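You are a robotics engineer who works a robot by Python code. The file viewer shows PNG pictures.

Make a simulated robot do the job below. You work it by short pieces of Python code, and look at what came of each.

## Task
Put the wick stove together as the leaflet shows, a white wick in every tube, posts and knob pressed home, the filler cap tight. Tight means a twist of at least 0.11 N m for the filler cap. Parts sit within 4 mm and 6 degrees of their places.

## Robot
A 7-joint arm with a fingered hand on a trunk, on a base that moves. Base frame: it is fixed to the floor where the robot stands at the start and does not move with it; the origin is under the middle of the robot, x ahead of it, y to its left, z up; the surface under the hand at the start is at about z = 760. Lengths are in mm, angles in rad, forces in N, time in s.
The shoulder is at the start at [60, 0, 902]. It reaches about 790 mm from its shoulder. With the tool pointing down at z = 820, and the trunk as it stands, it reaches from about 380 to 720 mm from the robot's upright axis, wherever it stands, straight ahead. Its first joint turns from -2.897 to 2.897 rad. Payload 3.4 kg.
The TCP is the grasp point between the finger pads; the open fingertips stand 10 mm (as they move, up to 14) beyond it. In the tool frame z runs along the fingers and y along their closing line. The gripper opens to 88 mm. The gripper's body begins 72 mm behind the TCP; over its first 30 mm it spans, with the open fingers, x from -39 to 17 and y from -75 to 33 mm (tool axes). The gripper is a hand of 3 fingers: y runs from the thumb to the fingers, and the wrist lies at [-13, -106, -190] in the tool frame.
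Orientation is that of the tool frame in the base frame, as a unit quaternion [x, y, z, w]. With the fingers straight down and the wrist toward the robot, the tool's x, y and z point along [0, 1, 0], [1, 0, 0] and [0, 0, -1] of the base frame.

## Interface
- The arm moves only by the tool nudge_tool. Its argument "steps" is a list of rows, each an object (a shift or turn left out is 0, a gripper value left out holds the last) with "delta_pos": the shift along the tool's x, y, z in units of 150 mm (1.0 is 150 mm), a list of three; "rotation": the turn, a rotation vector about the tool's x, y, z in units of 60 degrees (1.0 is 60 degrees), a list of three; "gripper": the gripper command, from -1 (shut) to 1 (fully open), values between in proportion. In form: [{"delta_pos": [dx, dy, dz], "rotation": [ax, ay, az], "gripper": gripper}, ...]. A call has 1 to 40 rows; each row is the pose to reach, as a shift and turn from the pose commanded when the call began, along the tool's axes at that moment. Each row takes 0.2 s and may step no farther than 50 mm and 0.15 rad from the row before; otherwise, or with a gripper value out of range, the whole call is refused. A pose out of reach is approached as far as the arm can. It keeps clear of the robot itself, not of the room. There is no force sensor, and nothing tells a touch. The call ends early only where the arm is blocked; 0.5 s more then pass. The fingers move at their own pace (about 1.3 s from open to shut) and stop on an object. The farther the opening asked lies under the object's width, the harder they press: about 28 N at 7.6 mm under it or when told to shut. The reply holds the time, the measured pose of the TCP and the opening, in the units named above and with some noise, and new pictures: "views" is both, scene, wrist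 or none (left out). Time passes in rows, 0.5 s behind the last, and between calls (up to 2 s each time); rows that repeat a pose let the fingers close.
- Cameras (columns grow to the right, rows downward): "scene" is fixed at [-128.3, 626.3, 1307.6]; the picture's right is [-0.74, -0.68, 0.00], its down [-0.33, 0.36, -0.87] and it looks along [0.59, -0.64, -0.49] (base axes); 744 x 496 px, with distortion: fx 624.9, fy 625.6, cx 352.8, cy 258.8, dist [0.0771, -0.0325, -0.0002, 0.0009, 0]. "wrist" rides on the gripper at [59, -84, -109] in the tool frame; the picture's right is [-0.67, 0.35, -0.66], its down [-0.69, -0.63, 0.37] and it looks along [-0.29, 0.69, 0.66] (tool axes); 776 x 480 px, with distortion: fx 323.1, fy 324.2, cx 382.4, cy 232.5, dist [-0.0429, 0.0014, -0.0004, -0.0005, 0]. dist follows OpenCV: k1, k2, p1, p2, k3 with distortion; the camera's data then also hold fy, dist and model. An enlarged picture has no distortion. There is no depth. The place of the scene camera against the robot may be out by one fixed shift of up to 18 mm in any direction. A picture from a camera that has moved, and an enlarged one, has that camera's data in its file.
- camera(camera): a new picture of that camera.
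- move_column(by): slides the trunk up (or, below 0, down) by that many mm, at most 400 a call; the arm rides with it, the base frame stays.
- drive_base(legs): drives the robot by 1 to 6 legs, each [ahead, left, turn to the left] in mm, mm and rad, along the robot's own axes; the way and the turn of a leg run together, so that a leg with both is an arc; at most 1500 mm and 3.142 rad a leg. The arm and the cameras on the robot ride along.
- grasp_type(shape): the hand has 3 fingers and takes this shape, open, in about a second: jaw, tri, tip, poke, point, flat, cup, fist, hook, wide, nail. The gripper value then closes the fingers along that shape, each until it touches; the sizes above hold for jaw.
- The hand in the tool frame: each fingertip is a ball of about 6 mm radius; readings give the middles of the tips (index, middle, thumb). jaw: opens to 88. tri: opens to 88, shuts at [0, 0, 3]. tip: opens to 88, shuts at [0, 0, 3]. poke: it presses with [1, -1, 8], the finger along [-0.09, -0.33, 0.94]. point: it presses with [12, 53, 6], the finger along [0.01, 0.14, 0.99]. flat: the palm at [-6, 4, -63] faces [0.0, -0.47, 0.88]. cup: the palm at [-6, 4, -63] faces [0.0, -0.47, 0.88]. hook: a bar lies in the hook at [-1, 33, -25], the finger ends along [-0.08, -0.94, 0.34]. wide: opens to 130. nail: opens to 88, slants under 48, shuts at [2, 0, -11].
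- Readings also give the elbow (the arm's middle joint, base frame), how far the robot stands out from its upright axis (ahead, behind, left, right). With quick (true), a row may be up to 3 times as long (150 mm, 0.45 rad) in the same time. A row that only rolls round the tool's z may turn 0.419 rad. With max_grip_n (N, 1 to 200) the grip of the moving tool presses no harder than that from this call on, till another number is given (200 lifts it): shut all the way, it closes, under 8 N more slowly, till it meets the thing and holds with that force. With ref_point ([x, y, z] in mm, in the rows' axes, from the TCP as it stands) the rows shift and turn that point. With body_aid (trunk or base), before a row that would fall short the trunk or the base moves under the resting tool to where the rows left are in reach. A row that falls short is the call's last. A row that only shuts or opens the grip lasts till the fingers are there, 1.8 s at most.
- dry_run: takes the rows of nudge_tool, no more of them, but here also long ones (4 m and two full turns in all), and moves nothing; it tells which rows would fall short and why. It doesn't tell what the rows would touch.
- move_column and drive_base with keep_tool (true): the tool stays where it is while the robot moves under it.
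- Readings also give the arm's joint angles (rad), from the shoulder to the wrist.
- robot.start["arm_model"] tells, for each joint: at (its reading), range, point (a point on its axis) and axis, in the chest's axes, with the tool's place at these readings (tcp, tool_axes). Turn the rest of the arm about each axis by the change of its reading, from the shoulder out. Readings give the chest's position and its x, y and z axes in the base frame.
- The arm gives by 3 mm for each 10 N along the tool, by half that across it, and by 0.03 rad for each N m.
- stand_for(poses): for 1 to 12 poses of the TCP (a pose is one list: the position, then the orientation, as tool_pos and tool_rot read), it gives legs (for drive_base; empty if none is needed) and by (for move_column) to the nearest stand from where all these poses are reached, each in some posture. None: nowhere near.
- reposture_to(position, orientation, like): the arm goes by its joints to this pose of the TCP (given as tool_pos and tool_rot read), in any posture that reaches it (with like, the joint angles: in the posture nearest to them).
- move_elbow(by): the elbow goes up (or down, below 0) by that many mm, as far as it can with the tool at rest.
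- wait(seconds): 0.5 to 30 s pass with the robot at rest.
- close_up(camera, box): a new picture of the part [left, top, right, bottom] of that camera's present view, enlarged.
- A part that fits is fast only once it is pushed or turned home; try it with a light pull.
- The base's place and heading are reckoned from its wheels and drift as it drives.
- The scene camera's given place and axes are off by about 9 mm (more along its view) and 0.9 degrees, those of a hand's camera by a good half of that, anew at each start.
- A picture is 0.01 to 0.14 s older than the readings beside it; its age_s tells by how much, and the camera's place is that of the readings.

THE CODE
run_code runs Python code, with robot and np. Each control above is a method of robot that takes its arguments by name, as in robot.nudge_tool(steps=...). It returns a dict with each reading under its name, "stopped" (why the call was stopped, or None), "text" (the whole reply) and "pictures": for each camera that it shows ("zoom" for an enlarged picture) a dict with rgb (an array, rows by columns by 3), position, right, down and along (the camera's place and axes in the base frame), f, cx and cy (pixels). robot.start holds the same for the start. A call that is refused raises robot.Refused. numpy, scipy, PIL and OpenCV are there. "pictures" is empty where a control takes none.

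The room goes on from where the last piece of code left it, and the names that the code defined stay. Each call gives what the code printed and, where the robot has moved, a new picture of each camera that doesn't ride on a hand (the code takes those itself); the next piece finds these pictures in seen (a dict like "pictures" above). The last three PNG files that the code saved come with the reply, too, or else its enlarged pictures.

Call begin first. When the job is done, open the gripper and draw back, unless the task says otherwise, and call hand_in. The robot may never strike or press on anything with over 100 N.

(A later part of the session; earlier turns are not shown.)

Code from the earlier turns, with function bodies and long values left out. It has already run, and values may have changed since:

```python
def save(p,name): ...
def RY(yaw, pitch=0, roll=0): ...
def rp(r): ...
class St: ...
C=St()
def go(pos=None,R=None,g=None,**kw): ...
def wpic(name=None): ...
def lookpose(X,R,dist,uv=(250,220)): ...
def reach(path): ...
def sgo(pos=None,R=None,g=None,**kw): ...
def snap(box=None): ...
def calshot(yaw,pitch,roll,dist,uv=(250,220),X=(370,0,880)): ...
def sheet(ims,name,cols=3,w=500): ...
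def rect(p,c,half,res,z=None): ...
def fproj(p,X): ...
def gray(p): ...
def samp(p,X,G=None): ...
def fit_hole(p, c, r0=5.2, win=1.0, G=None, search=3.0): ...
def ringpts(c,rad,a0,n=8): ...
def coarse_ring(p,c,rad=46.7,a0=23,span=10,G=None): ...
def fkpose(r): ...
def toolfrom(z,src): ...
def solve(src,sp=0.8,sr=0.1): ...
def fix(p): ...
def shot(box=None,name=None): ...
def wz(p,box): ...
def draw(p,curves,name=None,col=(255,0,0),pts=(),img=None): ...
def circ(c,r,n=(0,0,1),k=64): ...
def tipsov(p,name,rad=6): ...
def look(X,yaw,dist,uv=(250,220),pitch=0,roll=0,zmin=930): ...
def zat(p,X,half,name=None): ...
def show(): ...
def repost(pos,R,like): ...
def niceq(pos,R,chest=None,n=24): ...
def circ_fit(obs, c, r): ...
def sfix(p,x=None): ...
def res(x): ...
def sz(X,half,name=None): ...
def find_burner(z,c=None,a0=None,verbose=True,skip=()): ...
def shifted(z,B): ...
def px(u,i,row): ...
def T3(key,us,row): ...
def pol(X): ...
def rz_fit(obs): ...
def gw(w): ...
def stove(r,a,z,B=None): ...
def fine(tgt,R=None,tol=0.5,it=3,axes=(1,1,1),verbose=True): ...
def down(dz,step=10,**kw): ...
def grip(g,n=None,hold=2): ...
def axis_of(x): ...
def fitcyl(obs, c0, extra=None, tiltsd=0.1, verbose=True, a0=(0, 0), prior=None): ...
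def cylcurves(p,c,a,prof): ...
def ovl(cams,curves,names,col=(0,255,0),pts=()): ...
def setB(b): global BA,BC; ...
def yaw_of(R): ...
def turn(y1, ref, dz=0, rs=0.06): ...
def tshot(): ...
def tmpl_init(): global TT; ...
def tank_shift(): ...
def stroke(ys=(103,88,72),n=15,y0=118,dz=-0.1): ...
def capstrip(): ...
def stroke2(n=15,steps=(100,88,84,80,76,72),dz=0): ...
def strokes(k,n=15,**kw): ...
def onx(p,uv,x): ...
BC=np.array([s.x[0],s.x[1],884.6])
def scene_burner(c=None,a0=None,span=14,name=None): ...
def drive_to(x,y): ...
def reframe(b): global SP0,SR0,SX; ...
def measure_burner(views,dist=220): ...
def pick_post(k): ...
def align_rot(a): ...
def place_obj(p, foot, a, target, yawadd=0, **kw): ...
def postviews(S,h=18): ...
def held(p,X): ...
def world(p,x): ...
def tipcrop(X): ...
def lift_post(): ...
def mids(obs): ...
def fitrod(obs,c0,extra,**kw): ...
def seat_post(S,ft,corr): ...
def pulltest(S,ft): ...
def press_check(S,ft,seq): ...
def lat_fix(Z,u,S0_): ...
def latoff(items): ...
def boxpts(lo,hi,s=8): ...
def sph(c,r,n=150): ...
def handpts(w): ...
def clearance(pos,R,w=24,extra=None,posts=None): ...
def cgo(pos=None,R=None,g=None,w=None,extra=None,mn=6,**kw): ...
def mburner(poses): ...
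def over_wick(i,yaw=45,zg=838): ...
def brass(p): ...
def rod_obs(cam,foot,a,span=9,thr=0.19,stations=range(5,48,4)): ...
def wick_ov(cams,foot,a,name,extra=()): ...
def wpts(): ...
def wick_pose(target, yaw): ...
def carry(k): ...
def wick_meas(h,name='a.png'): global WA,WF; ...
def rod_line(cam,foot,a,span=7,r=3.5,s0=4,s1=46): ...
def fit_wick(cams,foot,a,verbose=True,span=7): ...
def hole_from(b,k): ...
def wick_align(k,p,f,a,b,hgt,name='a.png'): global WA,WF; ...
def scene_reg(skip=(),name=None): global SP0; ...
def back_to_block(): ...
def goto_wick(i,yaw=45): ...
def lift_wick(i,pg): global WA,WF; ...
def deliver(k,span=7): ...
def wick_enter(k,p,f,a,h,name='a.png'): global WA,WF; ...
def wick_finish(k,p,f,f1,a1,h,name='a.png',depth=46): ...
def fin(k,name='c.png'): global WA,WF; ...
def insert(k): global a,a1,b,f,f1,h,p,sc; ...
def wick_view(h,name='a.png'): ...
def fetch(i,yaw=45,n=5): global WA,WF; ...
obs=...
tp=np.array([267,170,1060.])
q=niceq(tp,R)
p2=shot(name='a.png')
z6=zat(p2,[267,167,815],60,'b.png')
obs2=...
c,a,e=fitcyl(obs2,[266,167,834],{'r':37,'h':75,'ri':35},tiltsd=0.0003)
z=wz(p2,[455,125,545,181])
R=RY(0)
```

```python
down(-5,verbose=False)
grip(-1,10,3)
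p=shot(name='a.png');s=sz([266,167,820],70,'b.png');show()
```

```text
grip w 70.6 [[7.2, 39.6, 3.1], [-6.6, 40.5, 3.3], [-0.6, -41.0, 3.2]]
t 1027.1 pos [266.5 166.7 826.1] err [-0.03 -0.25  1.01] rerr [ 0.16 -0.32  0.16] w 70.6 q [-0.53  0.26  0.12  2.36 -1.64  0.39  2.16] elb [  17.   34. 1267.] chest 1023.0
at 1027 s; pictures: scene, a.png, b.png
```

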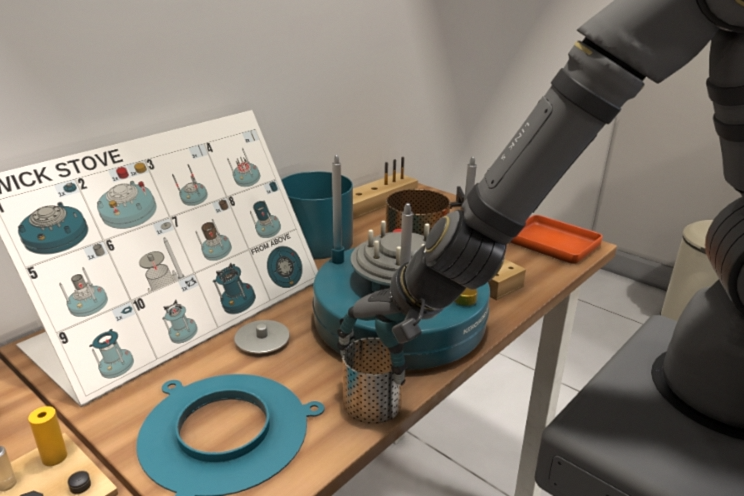

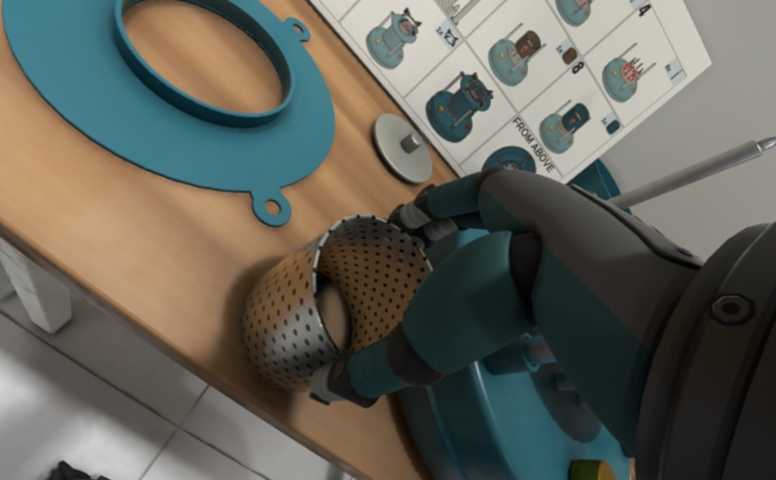

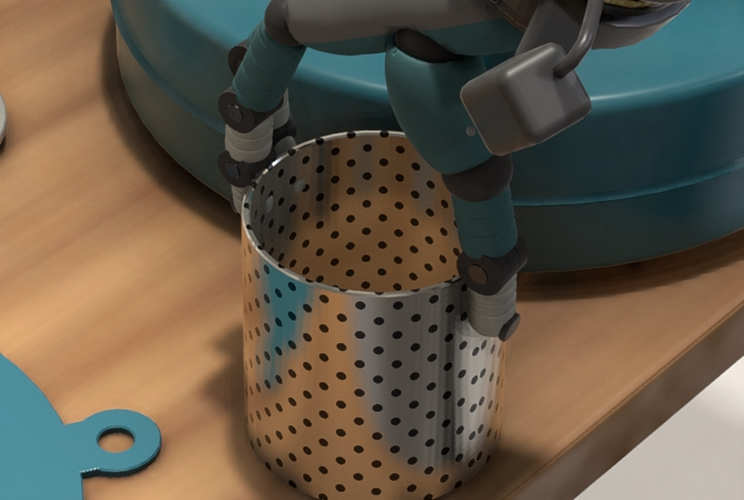

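```python
down(-20,step=6)
print(C.last['width'])
if C.last['width']>68:
    cgo([266.5,175,1095],step=25)
    p=shot(name='c.png');X=p['T']-[0,0,30]
    zA=zat(p,X,58,'a.png');sA=sz(X,60,'b.png');pA=p
```

```text
t 1028.3 pos [266.3 166.1 844.9] err [-0.23 -0.85 -0.19] rerr [ 0.16 -0.16  0.16] w 70.6 q [-0.51  0.19  0.13  2.36 -1.46  0.39  1.98] elb [  -1.   24. 1270.] chest 1023.0
70.6
t 1031.1 pos [ 266.3  174.4 1095.6] err [-0.2 -0.6  0.6] rerr [ 0.16 -0.16  0.16] w 70.6 q [-0.52 -0.22  0.12  1.89 -0.42  0.97  0.8 ] elb [ -89.  -26. 1284.] chest 1023.0
at 1032 s; pictures: scene, c.png, a.png, b.png
```

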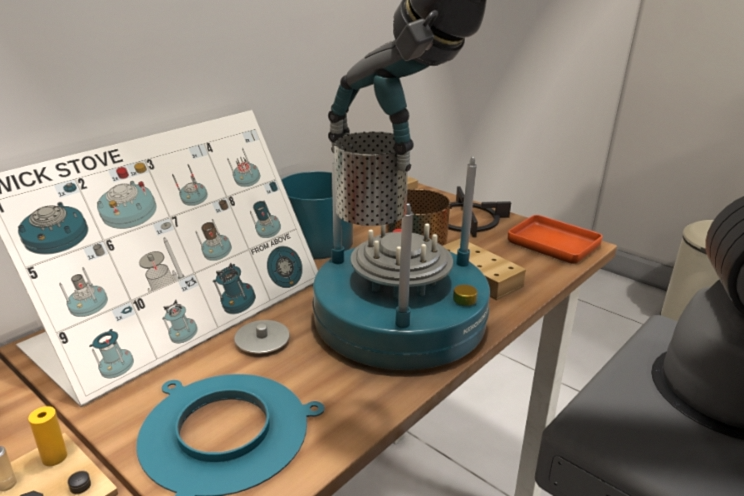

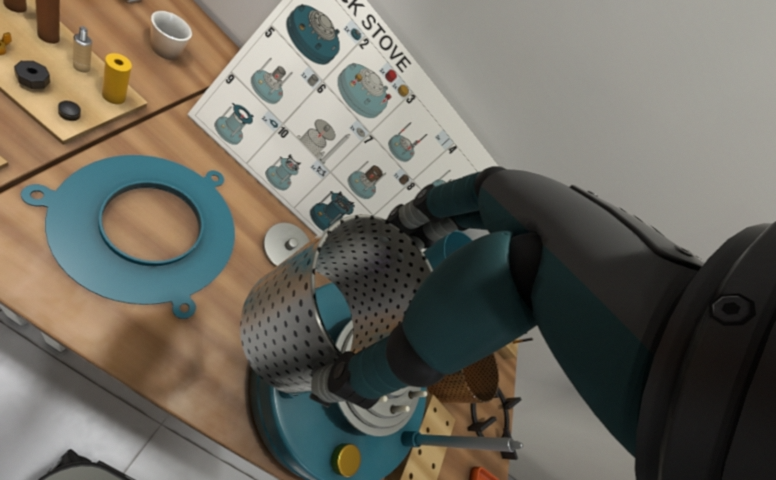

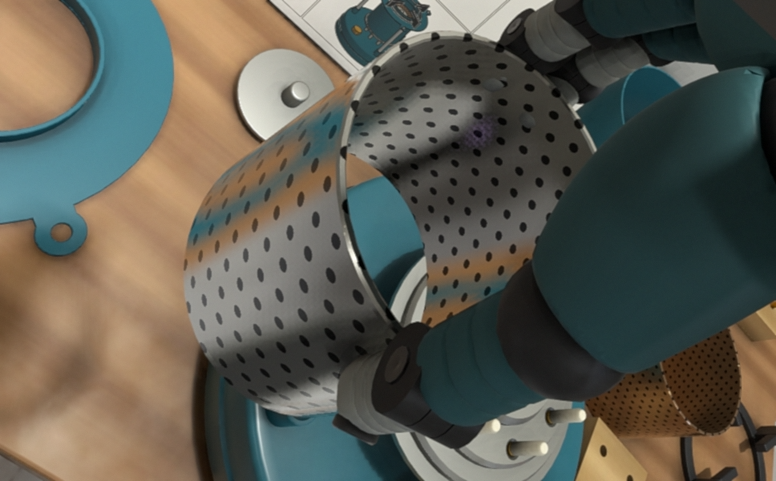

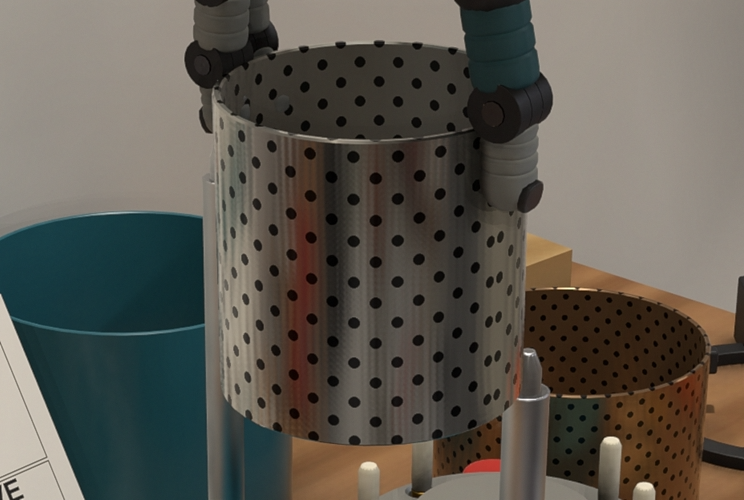

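```python
def tube(r,z0,z1,c=(0,0)):
    t=np.linspace(0,2*np.pi,25)[:-1]
    return np.vstack([np.c_[c[0]+r*np.cos(t),c[1]+r*np.sin(t),np.full(24,z)] for z in np.linspace(z0,z1,6)])
EX=tube(37,-8,67)
cgo([BC[0],BC[1],1095],extra=EX)
cgo([BC[0],BC[1],990],extra=EX,step=20)
p=shot(name='c.png');X=p['T']-[0,0,40]
zA=zat(p,X,62,'a.png');sA=sz(X-[0,0,10],70,'b.png');pA=p
print(p['T'])
```

```text
t 1033.4 pos [ 357.6   -1.1 1097.4] err [-1.   -0.75  2.4 ] rerr [ 0.16 -0.16  0.16] w 69.7 q [-0.37 -0.11 -0.33  1.78 -0.07  0.82  0.06] elb [ -62.  -28. 1287.] chest 1023.0
t 1035.2 pos [358.3  -0.2 988.3] err [-0.3   0.15 -1.7 ] rerr [ 0.16 -0.16  0.16] w 69.7 q [-0.35 -0.03 -0.34  2.06 -0.04  0.47  0.04] elb [ -44.  -19. 1284.] chest 1023.0
[358.74  -0.23 988.62]
at 1036 s; pictures: scene, c.png, a.png, b.png
```

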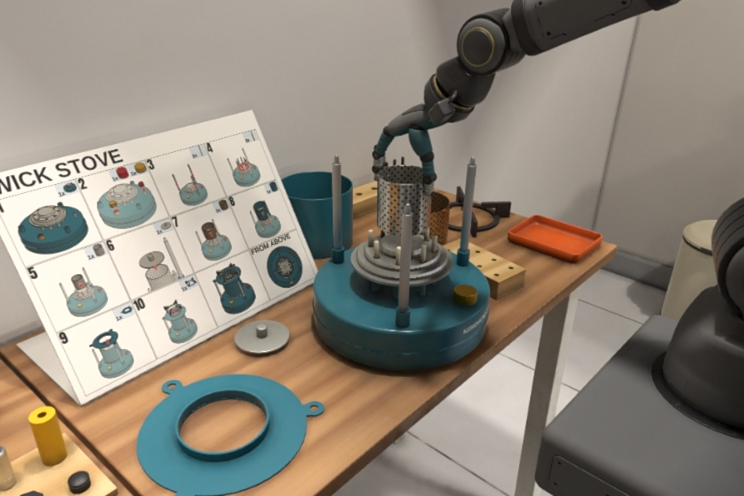

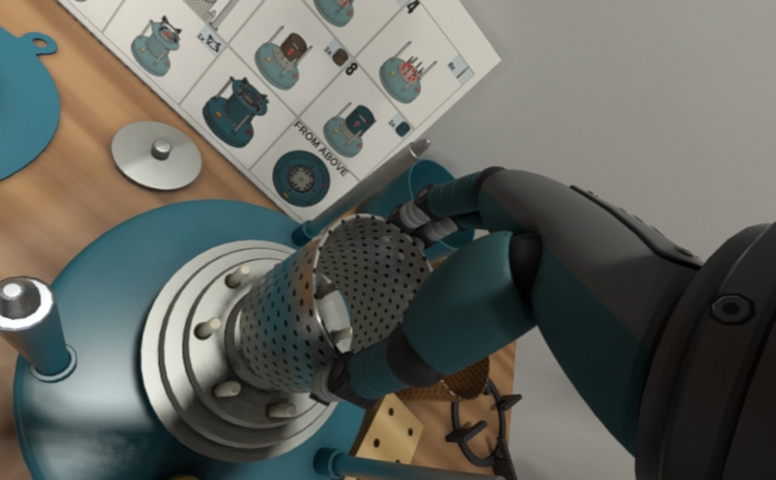

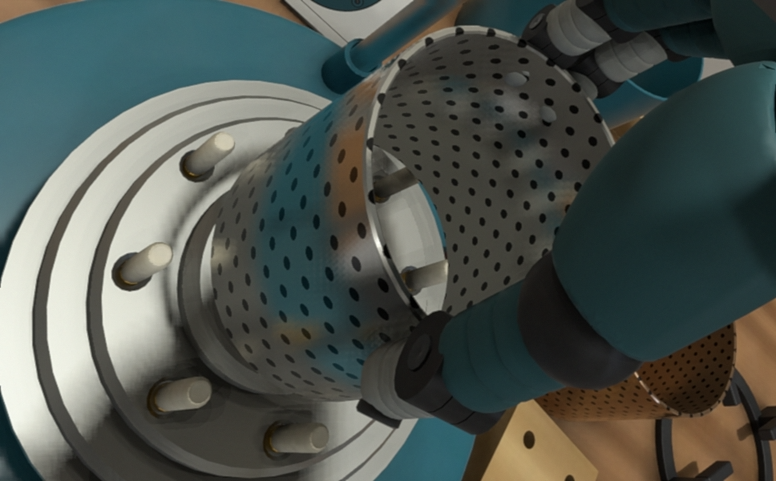

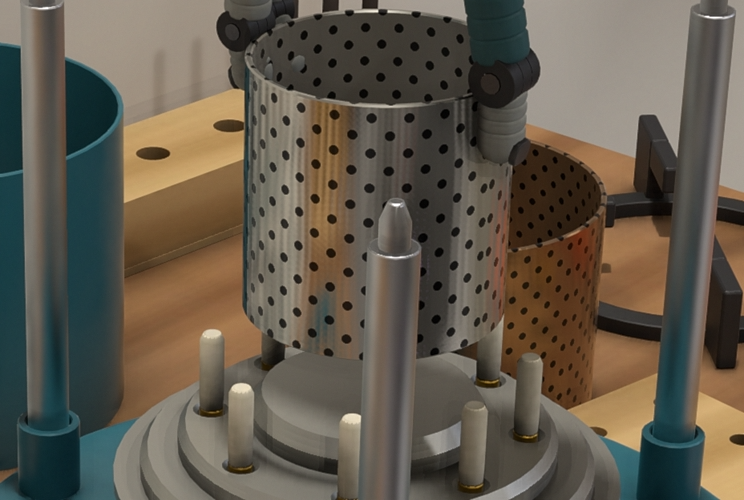

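```python
obs=[(zA,'c',0,37.1,[(365,205),(369,130),(386,75),(420,40),(462,26),(505,32),(570,73),(612,135),(378,255),(403,300)]),
(zA,'c','h',37.1,[(211,265),(216,215),(222,322),(250,370),(300,398)]),
(zA,'c','h',35.3,[(385,154),(420,185),(443,235),(448,280)]),
(sA,'c',0,37.1,[(244,57),(275,26),(330,12),(385,9),(440,15),(270,86),(320,103),(380,108),(440,104)]),
(sA,'s',0,37.1,[(244,120),(243,290),(511,190),(505,300)]),
(sA,'c','h',37.1,[(265,333),(300,350),(340,358),(440,355),(480,340)])]
c,a,e=fitcyl(obs,pA['T']+[0,0,7],{'h':74})
foot=c-a*e[0];print('foot',foot,'held',held(pA,foot))
cv=[circ(c,37.1,a),circ(foot,37.1,a),circ([BC[0],BC[1],894.5],31),circ(BC,34),circ(BC,55),circ([BC[0],BC[1],865],73.7)]
ovl([zA,sA],cv,['a.png','b.png'])
```

```text
top [359.37  -0.4  996.76] tilt deg [0.87 0.11] {'h': np.float64(74.05)} rms mm 0.30 max 0.77
foot [358.24  -0.54 922.72] held [-0.5  -0.72 65.89]
at 1036 s; pictures: a.png, b.png
```

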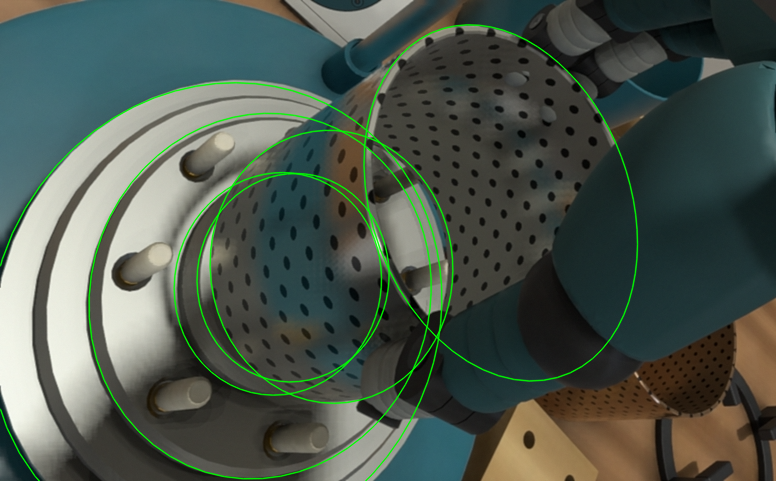

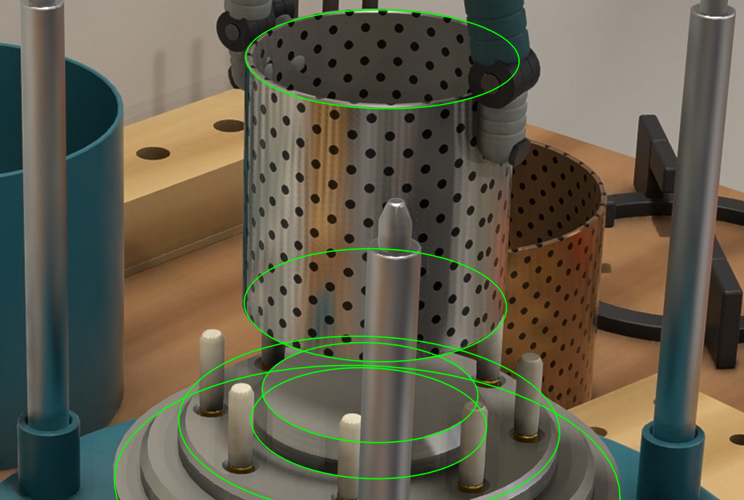

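```python
place_obj(pA,foot,a,[BC[0],BC[1],905],step=8)
p=shot();print(p['T'],world(p,held(pA,foot)))
for dz in (10,6,3,2,2):
    down(dz,step=4,verbose=False);p=shot();print(C.pos[2],p['T'],world(p,held(pA,foot)),C.last['width'])
zA2=zat(p,p['T']-[0,0,45],62,'a.png');sA2=sz(BC+[0,0,30],70,'b.png')
```

```text
t 1037.0 pos [358.8   0.1 972.7] err [0.84 0.39 0.42] rerr [-0.03 -0.02 -0.  ] w 69.7 q [-0.35 -0.02 -0.34  2.1  -0.03  0.4   0.04] elb [ -38.  -19. 1281.] chest 1023.0
[359.66  -0.81 972.56] [359.93  -1.19 906.66]
962.2797040138495 [358.71  -1.36 963.4 ] [359.02  -1.68 897.5 ] 70.1
956.2797040138495 [357.45   0.54 957.69] [357.78   0.21 891.79] 70.1
953.2797040138495 [358.32  -0.79 954.06] [358.68  -1.17 888.16] 70.1
951.2797040138495 [358.58   0.07 952.79] [358.87  -0.25 886.89] 68.1
949.2797040138495 [359.08  -0.98 950.46] [359.44  -1.36 884.56] 68.0
at 1044 s; pictures: scene, a.png, b.png
```

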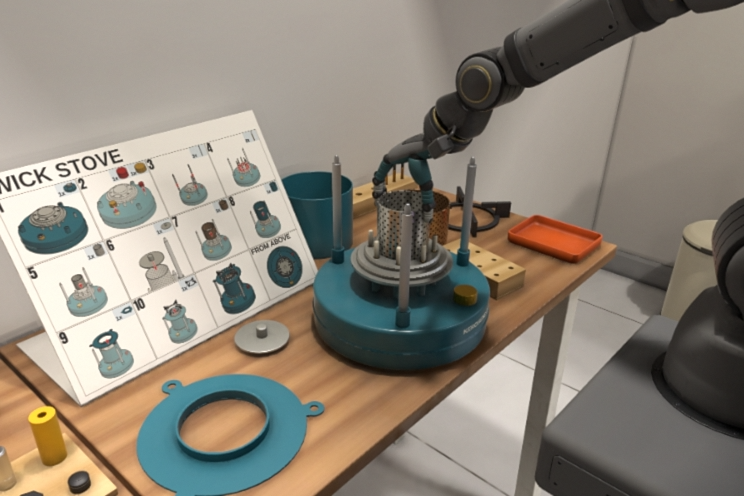

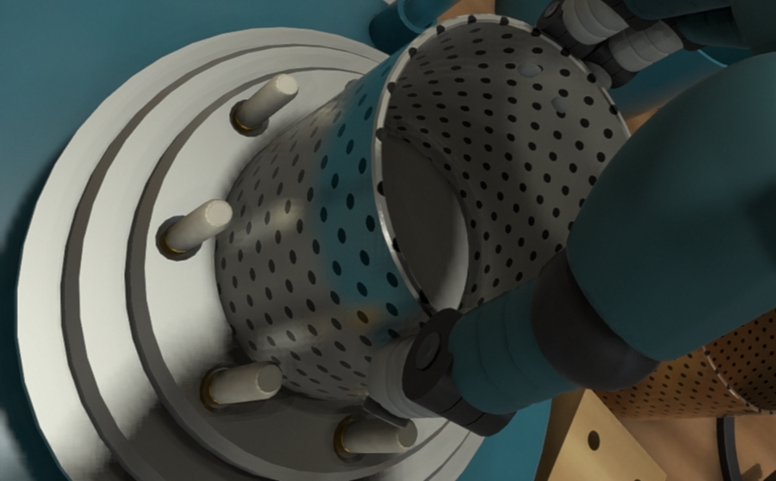

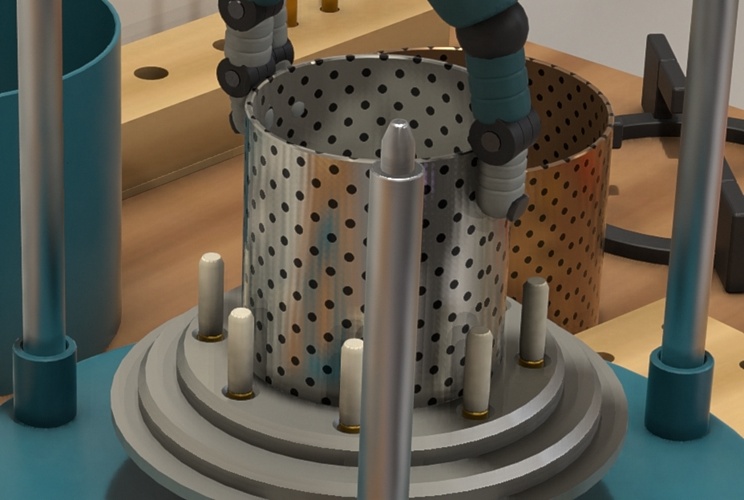

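```python
down(2,step=2);p=shot();print(p['T'],C.pos)
grip(1.0,None,2)
cgo(C.pos+[0,0,60],step=15)
p=shot(name='c.png')
zA3=zat(p,BC+[0,0,40],62,'a.png');sA3=sz(BC+[0,0,30],70,'b.png')
cv=[circ(BC+[0,0,74],37.1),circ(BC,37.1),circ(BC,55),circ([BC[0],BC[1],865],73.7)]
ovl([zA3,sA3],cv,['a.png','b.png'])
```

```text
t 1044.0 pos [359.1  -1.8 949.9] err [ 1.14 -1.51  2.62] rerr [-0.03 -0.02 -0.  ] w 67.9 q [-0.35  0.03 -0.34  2.13  0.01  0.32  0.  ] elb [ -30.  -16. 1282.] chest 1023.1
[359.16  -1.   950.15] [357.96  -0.29 947.28]
grip w 81.6 [[8.3, 50.0, 2.3], [-6.7, 49.8, 3.7], [-0.1, -49.8, 0.7]]
t 1052.1 pos [ 358.8   -0.7 1007.5] err [ 0.84 -0.41  0.22] rerr [-0.03 -0.02 -0.  ] w 81.6 q [-0.35 -0.07 -0.32  2.03 -0.06  0.52  0.05] elb [ -50.  -23. 1284.] chest 1023.0
at 1055 s; pictures: scene, c.png, a.png, b.png
```

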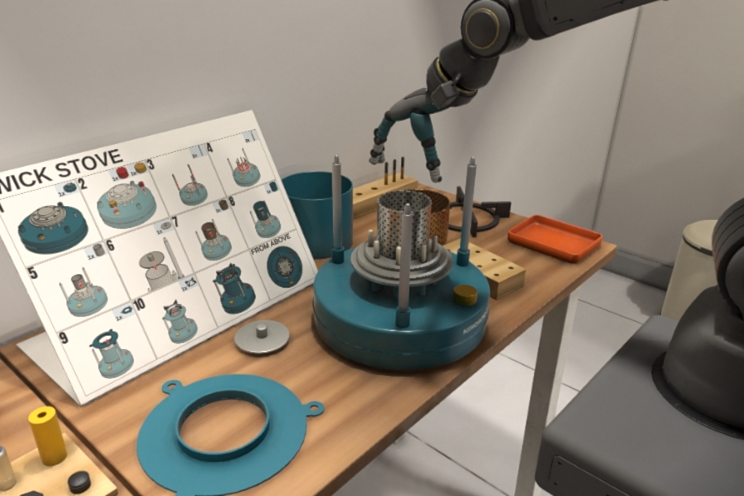

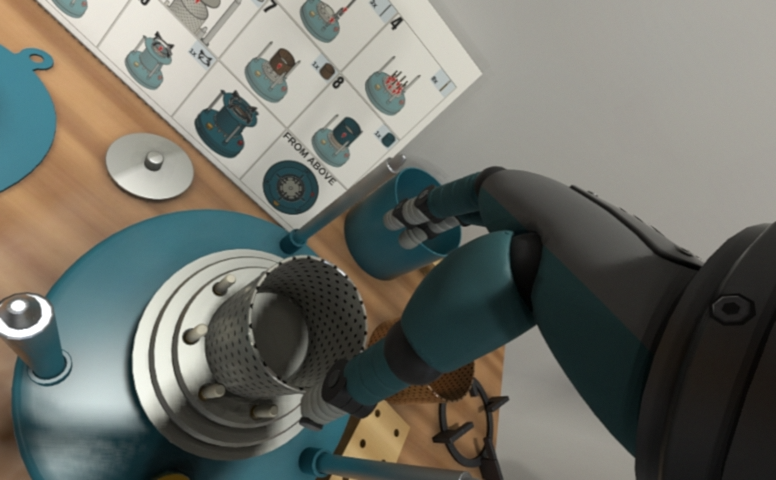

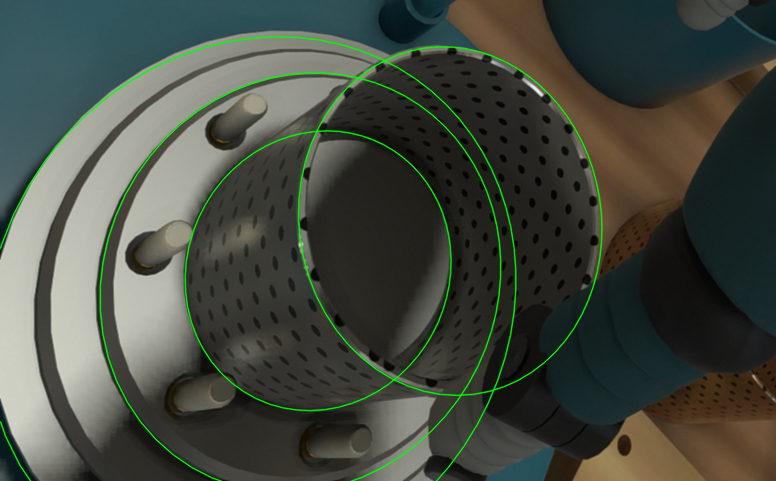

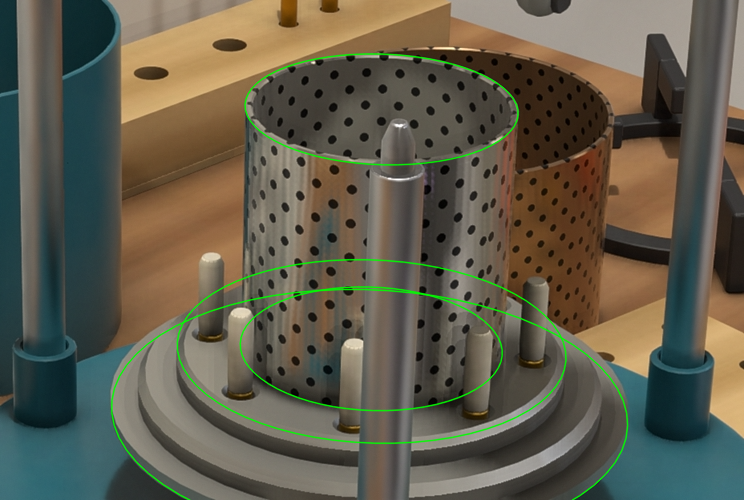

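```python
L0=np.array([468,174,772.])
zL1=zat(p,L0,45,'a.png');sL=sz(L0,45,'b.png')
cgo([BC[0],BC[1],1050],verbose=False)
cgo([440,150,1050],RY(30),verbose=False)
cgo([440,170,870],RY(30))
p=shot();zL2=zat(p,L0,42,'c.png')
```

```text
t 1065.5 pos [441.9 170.7 872. ] err [1.9 0.7 2. ] rerr [-0.11 -0.2  -0.  ] w 81.6 q [-0.33  0.58 -0.06  1.63  0.53  0.34 -0.69] elb [  96.   38. 1221.] chest 1022.7
at 1068 s; pictures: scene, a.png, b.png, c.png
```

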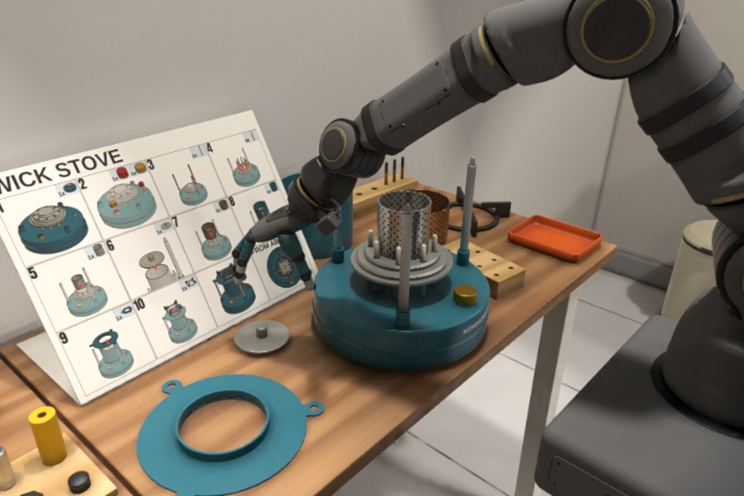

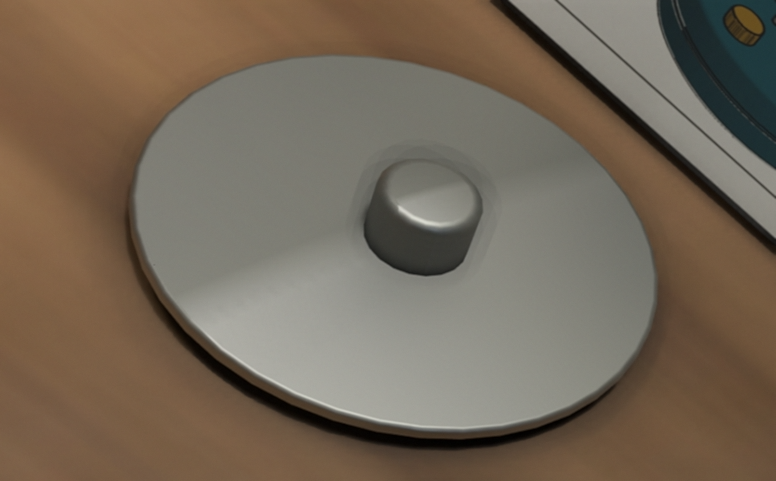

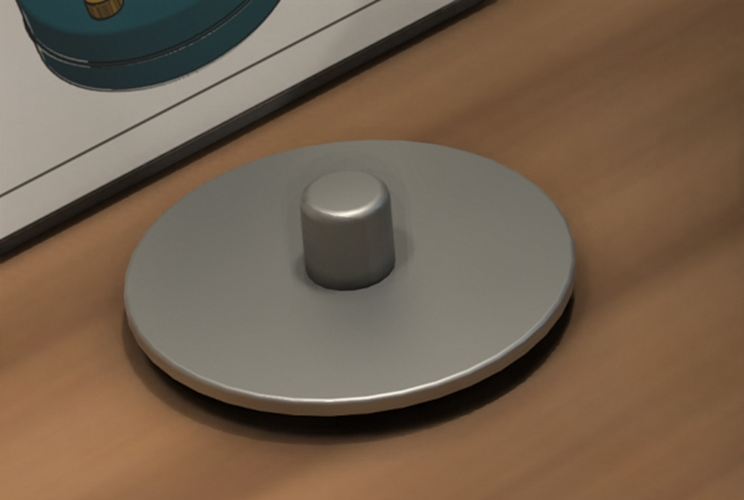

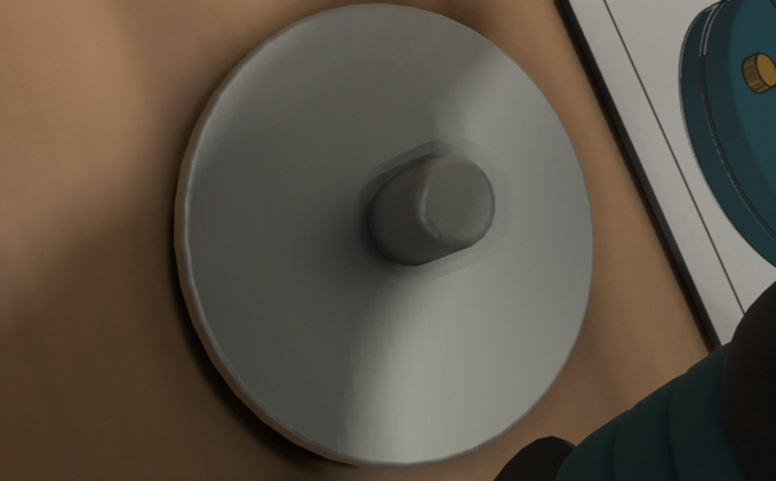

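```python
obs=[(zL1,'p',0,0,[(431,191)]),(sL,'p',0,0,[(346,191)]),(zL2,'p',0,0,[(459,201)]),
(zL1,'c','hd','rd',[(133,205),(170,112),(250,64),(340,55),(450,72),(560,128),(635,215),(657,285),(600,390),(440,429),(290,390),(170,295)]),
(sL,'c','hd','rd',[(124,295),(165,215),(260,158),(375,140),(490,160),(560,212),(575,262),(530,340),(420,393),(310,402),(190,372)]),
(zL2,'c','hd','rd',[(186,240),(215,110),(290,25),(380,3),(480,35),(560,120),(594,245),(560,375),(480,447),(400,464),(290,428),(215,345)]),
(zL1,'c','hk','rk',[(364,230),(380,260),(425,275),(460,265)]),
(sL,'c','hk','rk',[(305,262),(320,283),(350,290),(385,279),(395,258)]),
(zL2,'c','hk','rk',[(370,218),(380,190),(382,252),(410,265)])]
cL,aL,eL=fitcyl(obs,[468,174,782],{'hd':14,'rd':38,'hk':14,'rk':7},tiltsd=0.0005)
```

```text
top [473.89 175.49 783.8 ] tilt deg [ 0.   -0.01] {'hd': np.float64(16.21), 'rd': np.float64(39.44), 'hk': np.float64(16.36), 'rk': np.float64(7.59)} rms mm 0.60 max 1.56
at 1068 s; pictures: none, as the robot has not moved
```

```python
def armclear():
    r=C.last;mp,mR=rp(r);wr=mp+mR@np.array([-13,-106,-190.]);el=np.array(r['elbow']);hb=mp+mR@np.array([-10,-20,-90.])
    out=[]
    for t in [stove(111.4,a,1004) for a in (0,120,240)]:
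        P=np.vstack([np.linspace(wr,el,30),np.linspace(hb,wr,10)])
        d=np.hypot(np.maximum(np.hypot(P[:,0]-t[0],P[:,1]-t[1])-6.4,0),np.maximum(P[:,2]-t[2],0));out.append(round(d.min()))
    print('arm axis to posts',out);return min(out)
R=RY(-30)
cgo([460,175,880],R,gw(40));armclear()
cgo([cL[0],cL[1],815],R);armclear()
p=fine([cL[0],cL[1],797]);armclear()
z=zat(p,cL,40,'a.png');s=sz(cL+[0,0,10],45,'b.png')
draw(z,[circ(cL,7.6),circ(cL-[0,0,16.3],39.4)],'a.png',(0,255,0));print(C.last['fingertips'])
```

```text
t 1072.5 pos [460.7 175.4 880.3] err [0.7 0.4 0.3] rerr [-0.06  0.1   0.16] w 40.3 q [-1.12  1.04 -1.06  1.33  0.43  0.77  0.81] elb [  60.  179. 1142.] chest 1023.5
arm axis to posts [153, 144, 299]
t 1073.5 pos [473.7 175.5 814.1] err [-0.19  0.01 -0.9 ] rerr [-0.16  0.04  0.26] w 40.3 q [-1.04  1.18 -0.98  1.26  0.47  0.68  0.86] elb [  85.  184. 1104.] chest 1023.5
arm axis to posts [152, 120, 304]
fine 3 T [474.46 175.66 797.75] e [-0.56 -0.17 -0.75] off [ 1.   -0.79  0.79] tilt [-0.05  0.03  0.19]
arm axis to posts [152, 117, 305]
[[8.1, 25.7, 2.6], [-7.7, 25.9, 2.8], [-0.4, -27.1, 2.4]]
at 1077 s; pictures: scene, b.png, a.png
```

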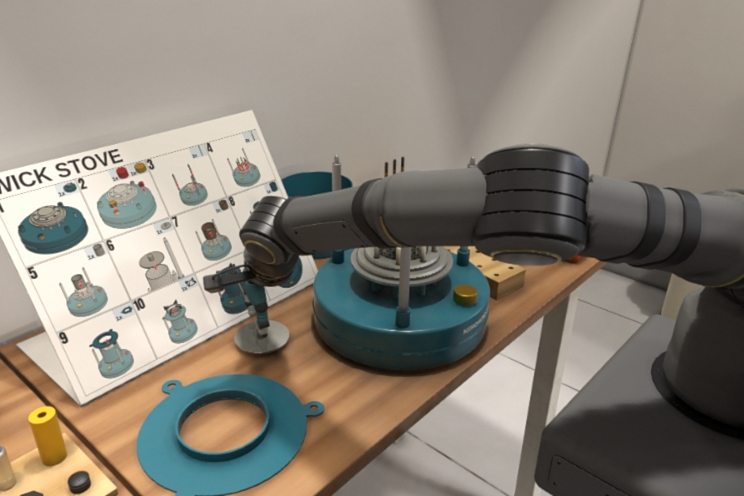

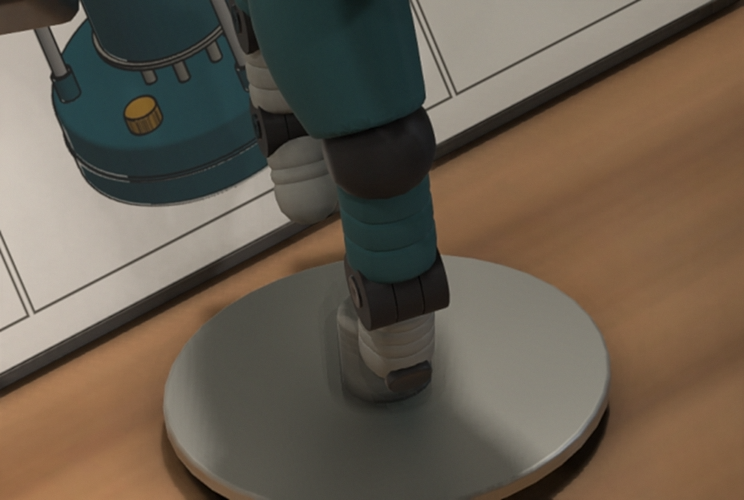

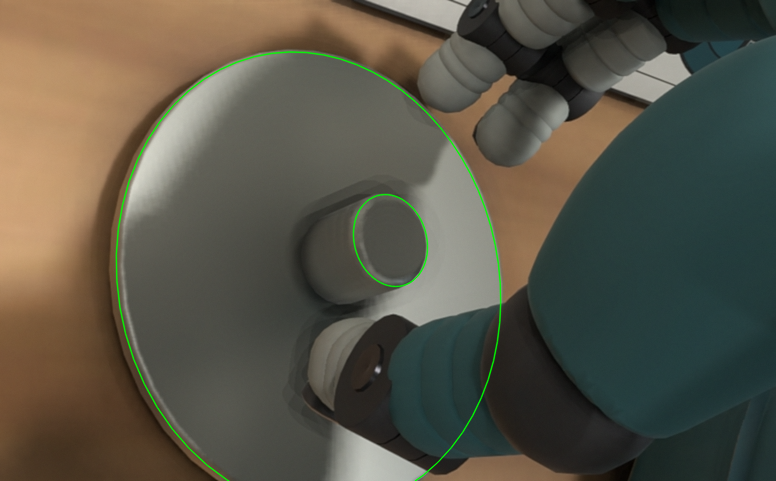

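```python
down(p['T'][2]-779.0,step=6);p=shot();print(p['T'])
grip(-1,8,3)
down(-25,step=6)
p=shot();X=p['T']-[0,0,5]
z=zat(p,X,42,'a.png');s=sz(X,50,'b.png')
```

```text
t 1078.2 pos [473.8 174.9 778.2] err [ 0.34 -1.55 -0.01] rerr [-0.16  0.04  0.26] w 40.3 q [-1.03  1.26 -0.95  1.24  0.48  0.63  0.89] elb [  87.  186. 1086.] chest 1021.8
[474.23 175.02 778.59]
grip w 10.2 [[6.7, 10.6, 3.5], [-7.0, 10.0, 2.3], [0.4, -15.0, 2.5]]
t 1081.5 pos [473.9 177.5 801.4] err [ 0.44  1.05 -1.81] rerr [-0.06  0.1   0.26] w 7.2 q [-1.04  1.21 -0.97  1.26  0.46  0.66  0.88] elb [  86.  182. 1098.] chest 1021.8
at 1082 s; pictures: scene, a.png, b.png
```

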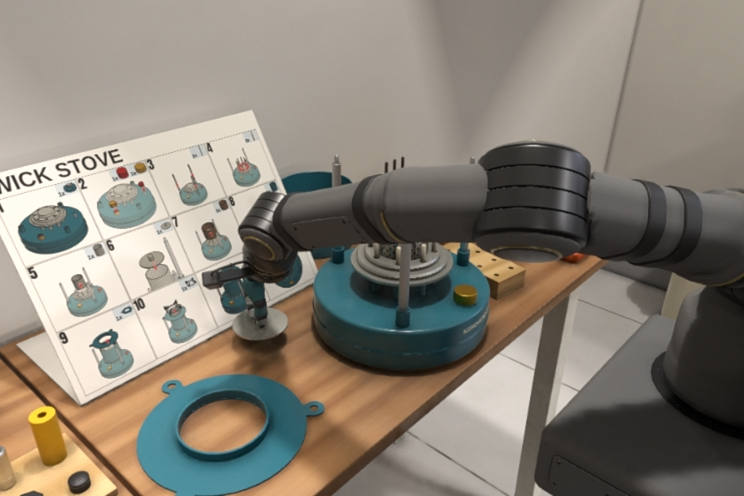

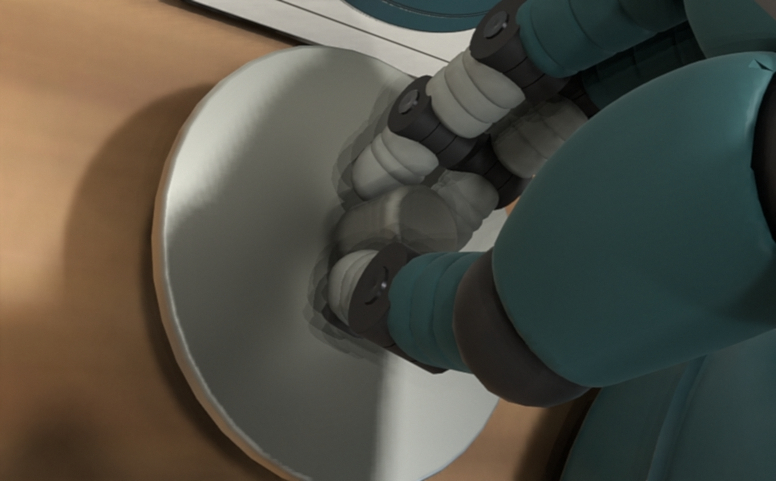

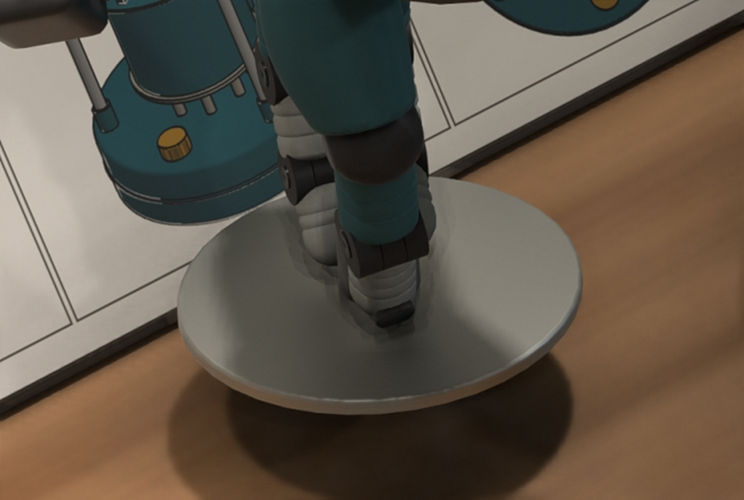

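```python
print(C.last['fingertips'])
EX=tube(40,10,20)
cgo([460,175,1050],extra=EX,step=25,verbose=False);print(C.last['width'],C.last['fingertips'])
cgo([BC[0],BC[1],1050],RY(0),extra=EX,step=20,verbose=False)
cgo([BC[0],BC[1],995],extra=EX,step=15);print(C.last['fingertips'])
p=shot(name='c.png');X=p['T']-[0,0,18]
zA=zat(p,X,48,'a.png');sA=sz(X,50,'b.png');pA=p
```

```text
[[7.2, 9.1, 2.9], [-8.0, 9.3, 3.0], [-0.5, -11.8, 3.1]]
6.3 [[7.2, 9.1, 2.9], [-6.7, 9.0, 3.4], [-0.5, -11.8, 3.1]]
t 1088.7 pos [359.4  -0.5 993.3] err [ 0.8  -0.15 -1.7 ] rerr [0.08 0.24 0.  ] w 8.5 q [-1.94  0.09 -1.97  2.04  0.17  0.5  -0.12] elb [ -39.    1. 1280.] chest 1022.0
[[7.2, 9.1, 2.9], [-6.7, 9.0, 3.4], [1.4, -12.6, 1.8]]
at 1089 s; pictures: scene, c.png, a.png, b.png
```

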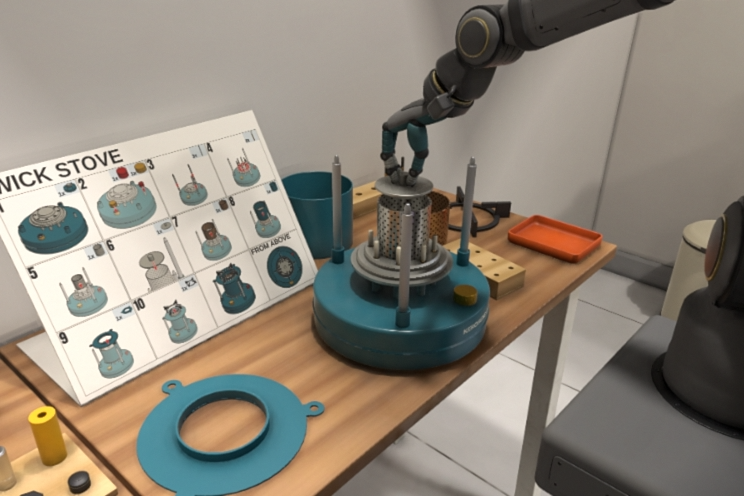

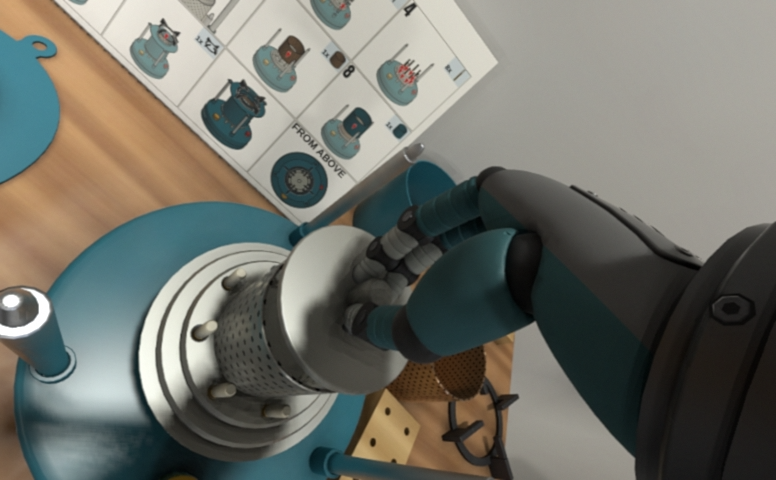

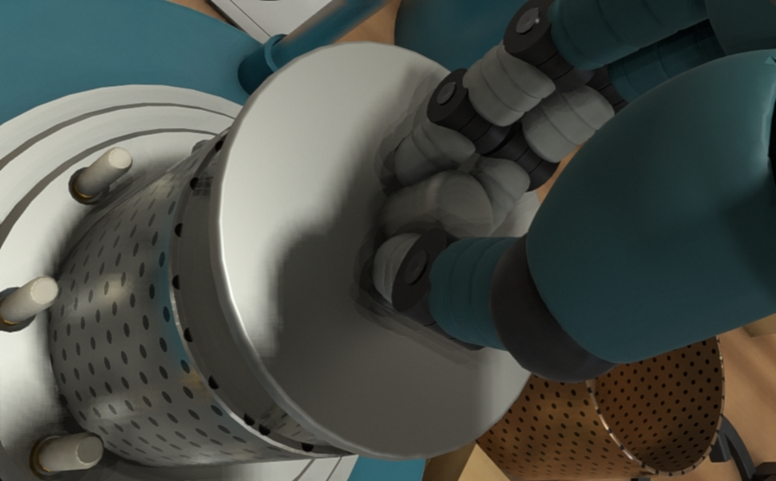

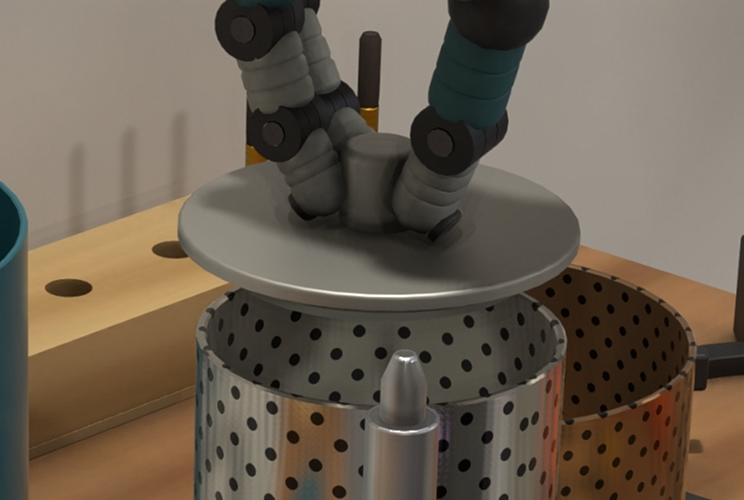

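```python
obs=[(zA,'c',0,39.4,[(218,230),(228,148),(262,84),(310,52),(362,41),(415,50),(236,305),(280,385),(345,442),(405,459),(465,444),(515,395)]),
(sA,'c',0,39.4,[(178,222),(195,190),(245,166),(490,168),(550,190),(580,230),(555,265),(490,290),(380,298),(280,287),(205,255)])]
c,a,e=fitcyl(obs,pA['T']-[0,0,11])
obs=[(zA,'c',0,37.1,[(169,265),(176,198),(200,148),(180,340),(215,405),(265,445),(300,455)]),
(sA,'c',0,37.1,[(195,338),(208,305),(215,372),(270,397),(330,408),(460,405),(530,385),(566,340),(550,308)])]
c2,a2,e2=fitcyl(obs,BC+[0,0,74],tiltsd=0.0005)
cv=[circ(c,39.4,a),circ(c2,37.1)]
ovl([zA,sA],cv,['a.png','b.png'])
```

```text
top [360.02  -0.09 982.37] tilt deg [ 0.27 -0.77] {} rms mm 0.29 max 0.60
top [358.07   0.2  958.78] tilt deg [0.01 0.01] {} rms mm 0.41 max 0.95
at 1089 s; pictures: a.png, b.png
```

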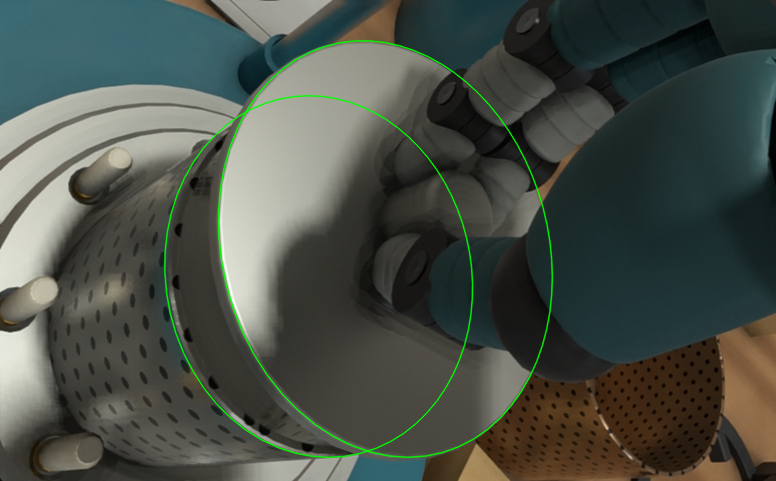

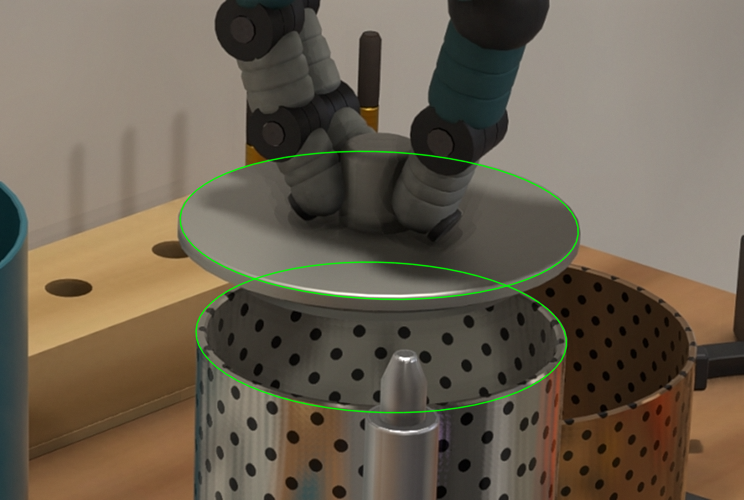

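```python
hL=held(pA,c)
place_obj(pA,c,a,[358.3,0.0,970],step=5)
p=shot();print(world(p,hL))
for dz in (4,3,2,1.5,1.5):
    down(dz,step=4,verbose=False);p=shot();print(C.pos[2],p['T']-C.pos,world(p,hL),C.last['width'])
zA2=zat(p,p['T']-[0,0,18],48,'a.png');sA2=sz(BC+[0,0,80],50,'b.png')
```

```text
t 1090.3 pos [356.6  -0.5 982.2] err [-0.22 -0.39 -0.43] rerr [0.36 0.03 0.08] w 8.0 q [-1.93  0.08 -1.95  2.07  0.16  0.45 -0.12] elb [ -39.    1. 1280.] chest 1022.0
[357.27  -0.28 971.74]
978.6322164236658 [1.75 1.28 0.29] [358.68   1.25 967.56] 8.0
975.6322164236658 [ 0.66 -0.97  0.01] [357.59  -1.   964.27] 8.0
973.6322164236658 [ 0.84 -1.92  0.77] [357.76  -1.94 963.03] 8.1
972.1322164236658 [ 1.78 -0.03  1.12] [358.7   -0.06 961.89] 7.7
970.6322164236658 [ 1.85 -0.03  2.58] [358.78  -0.08 961.84] 7.6
at 1097 s; pictures: scene, a.png, b.png
```

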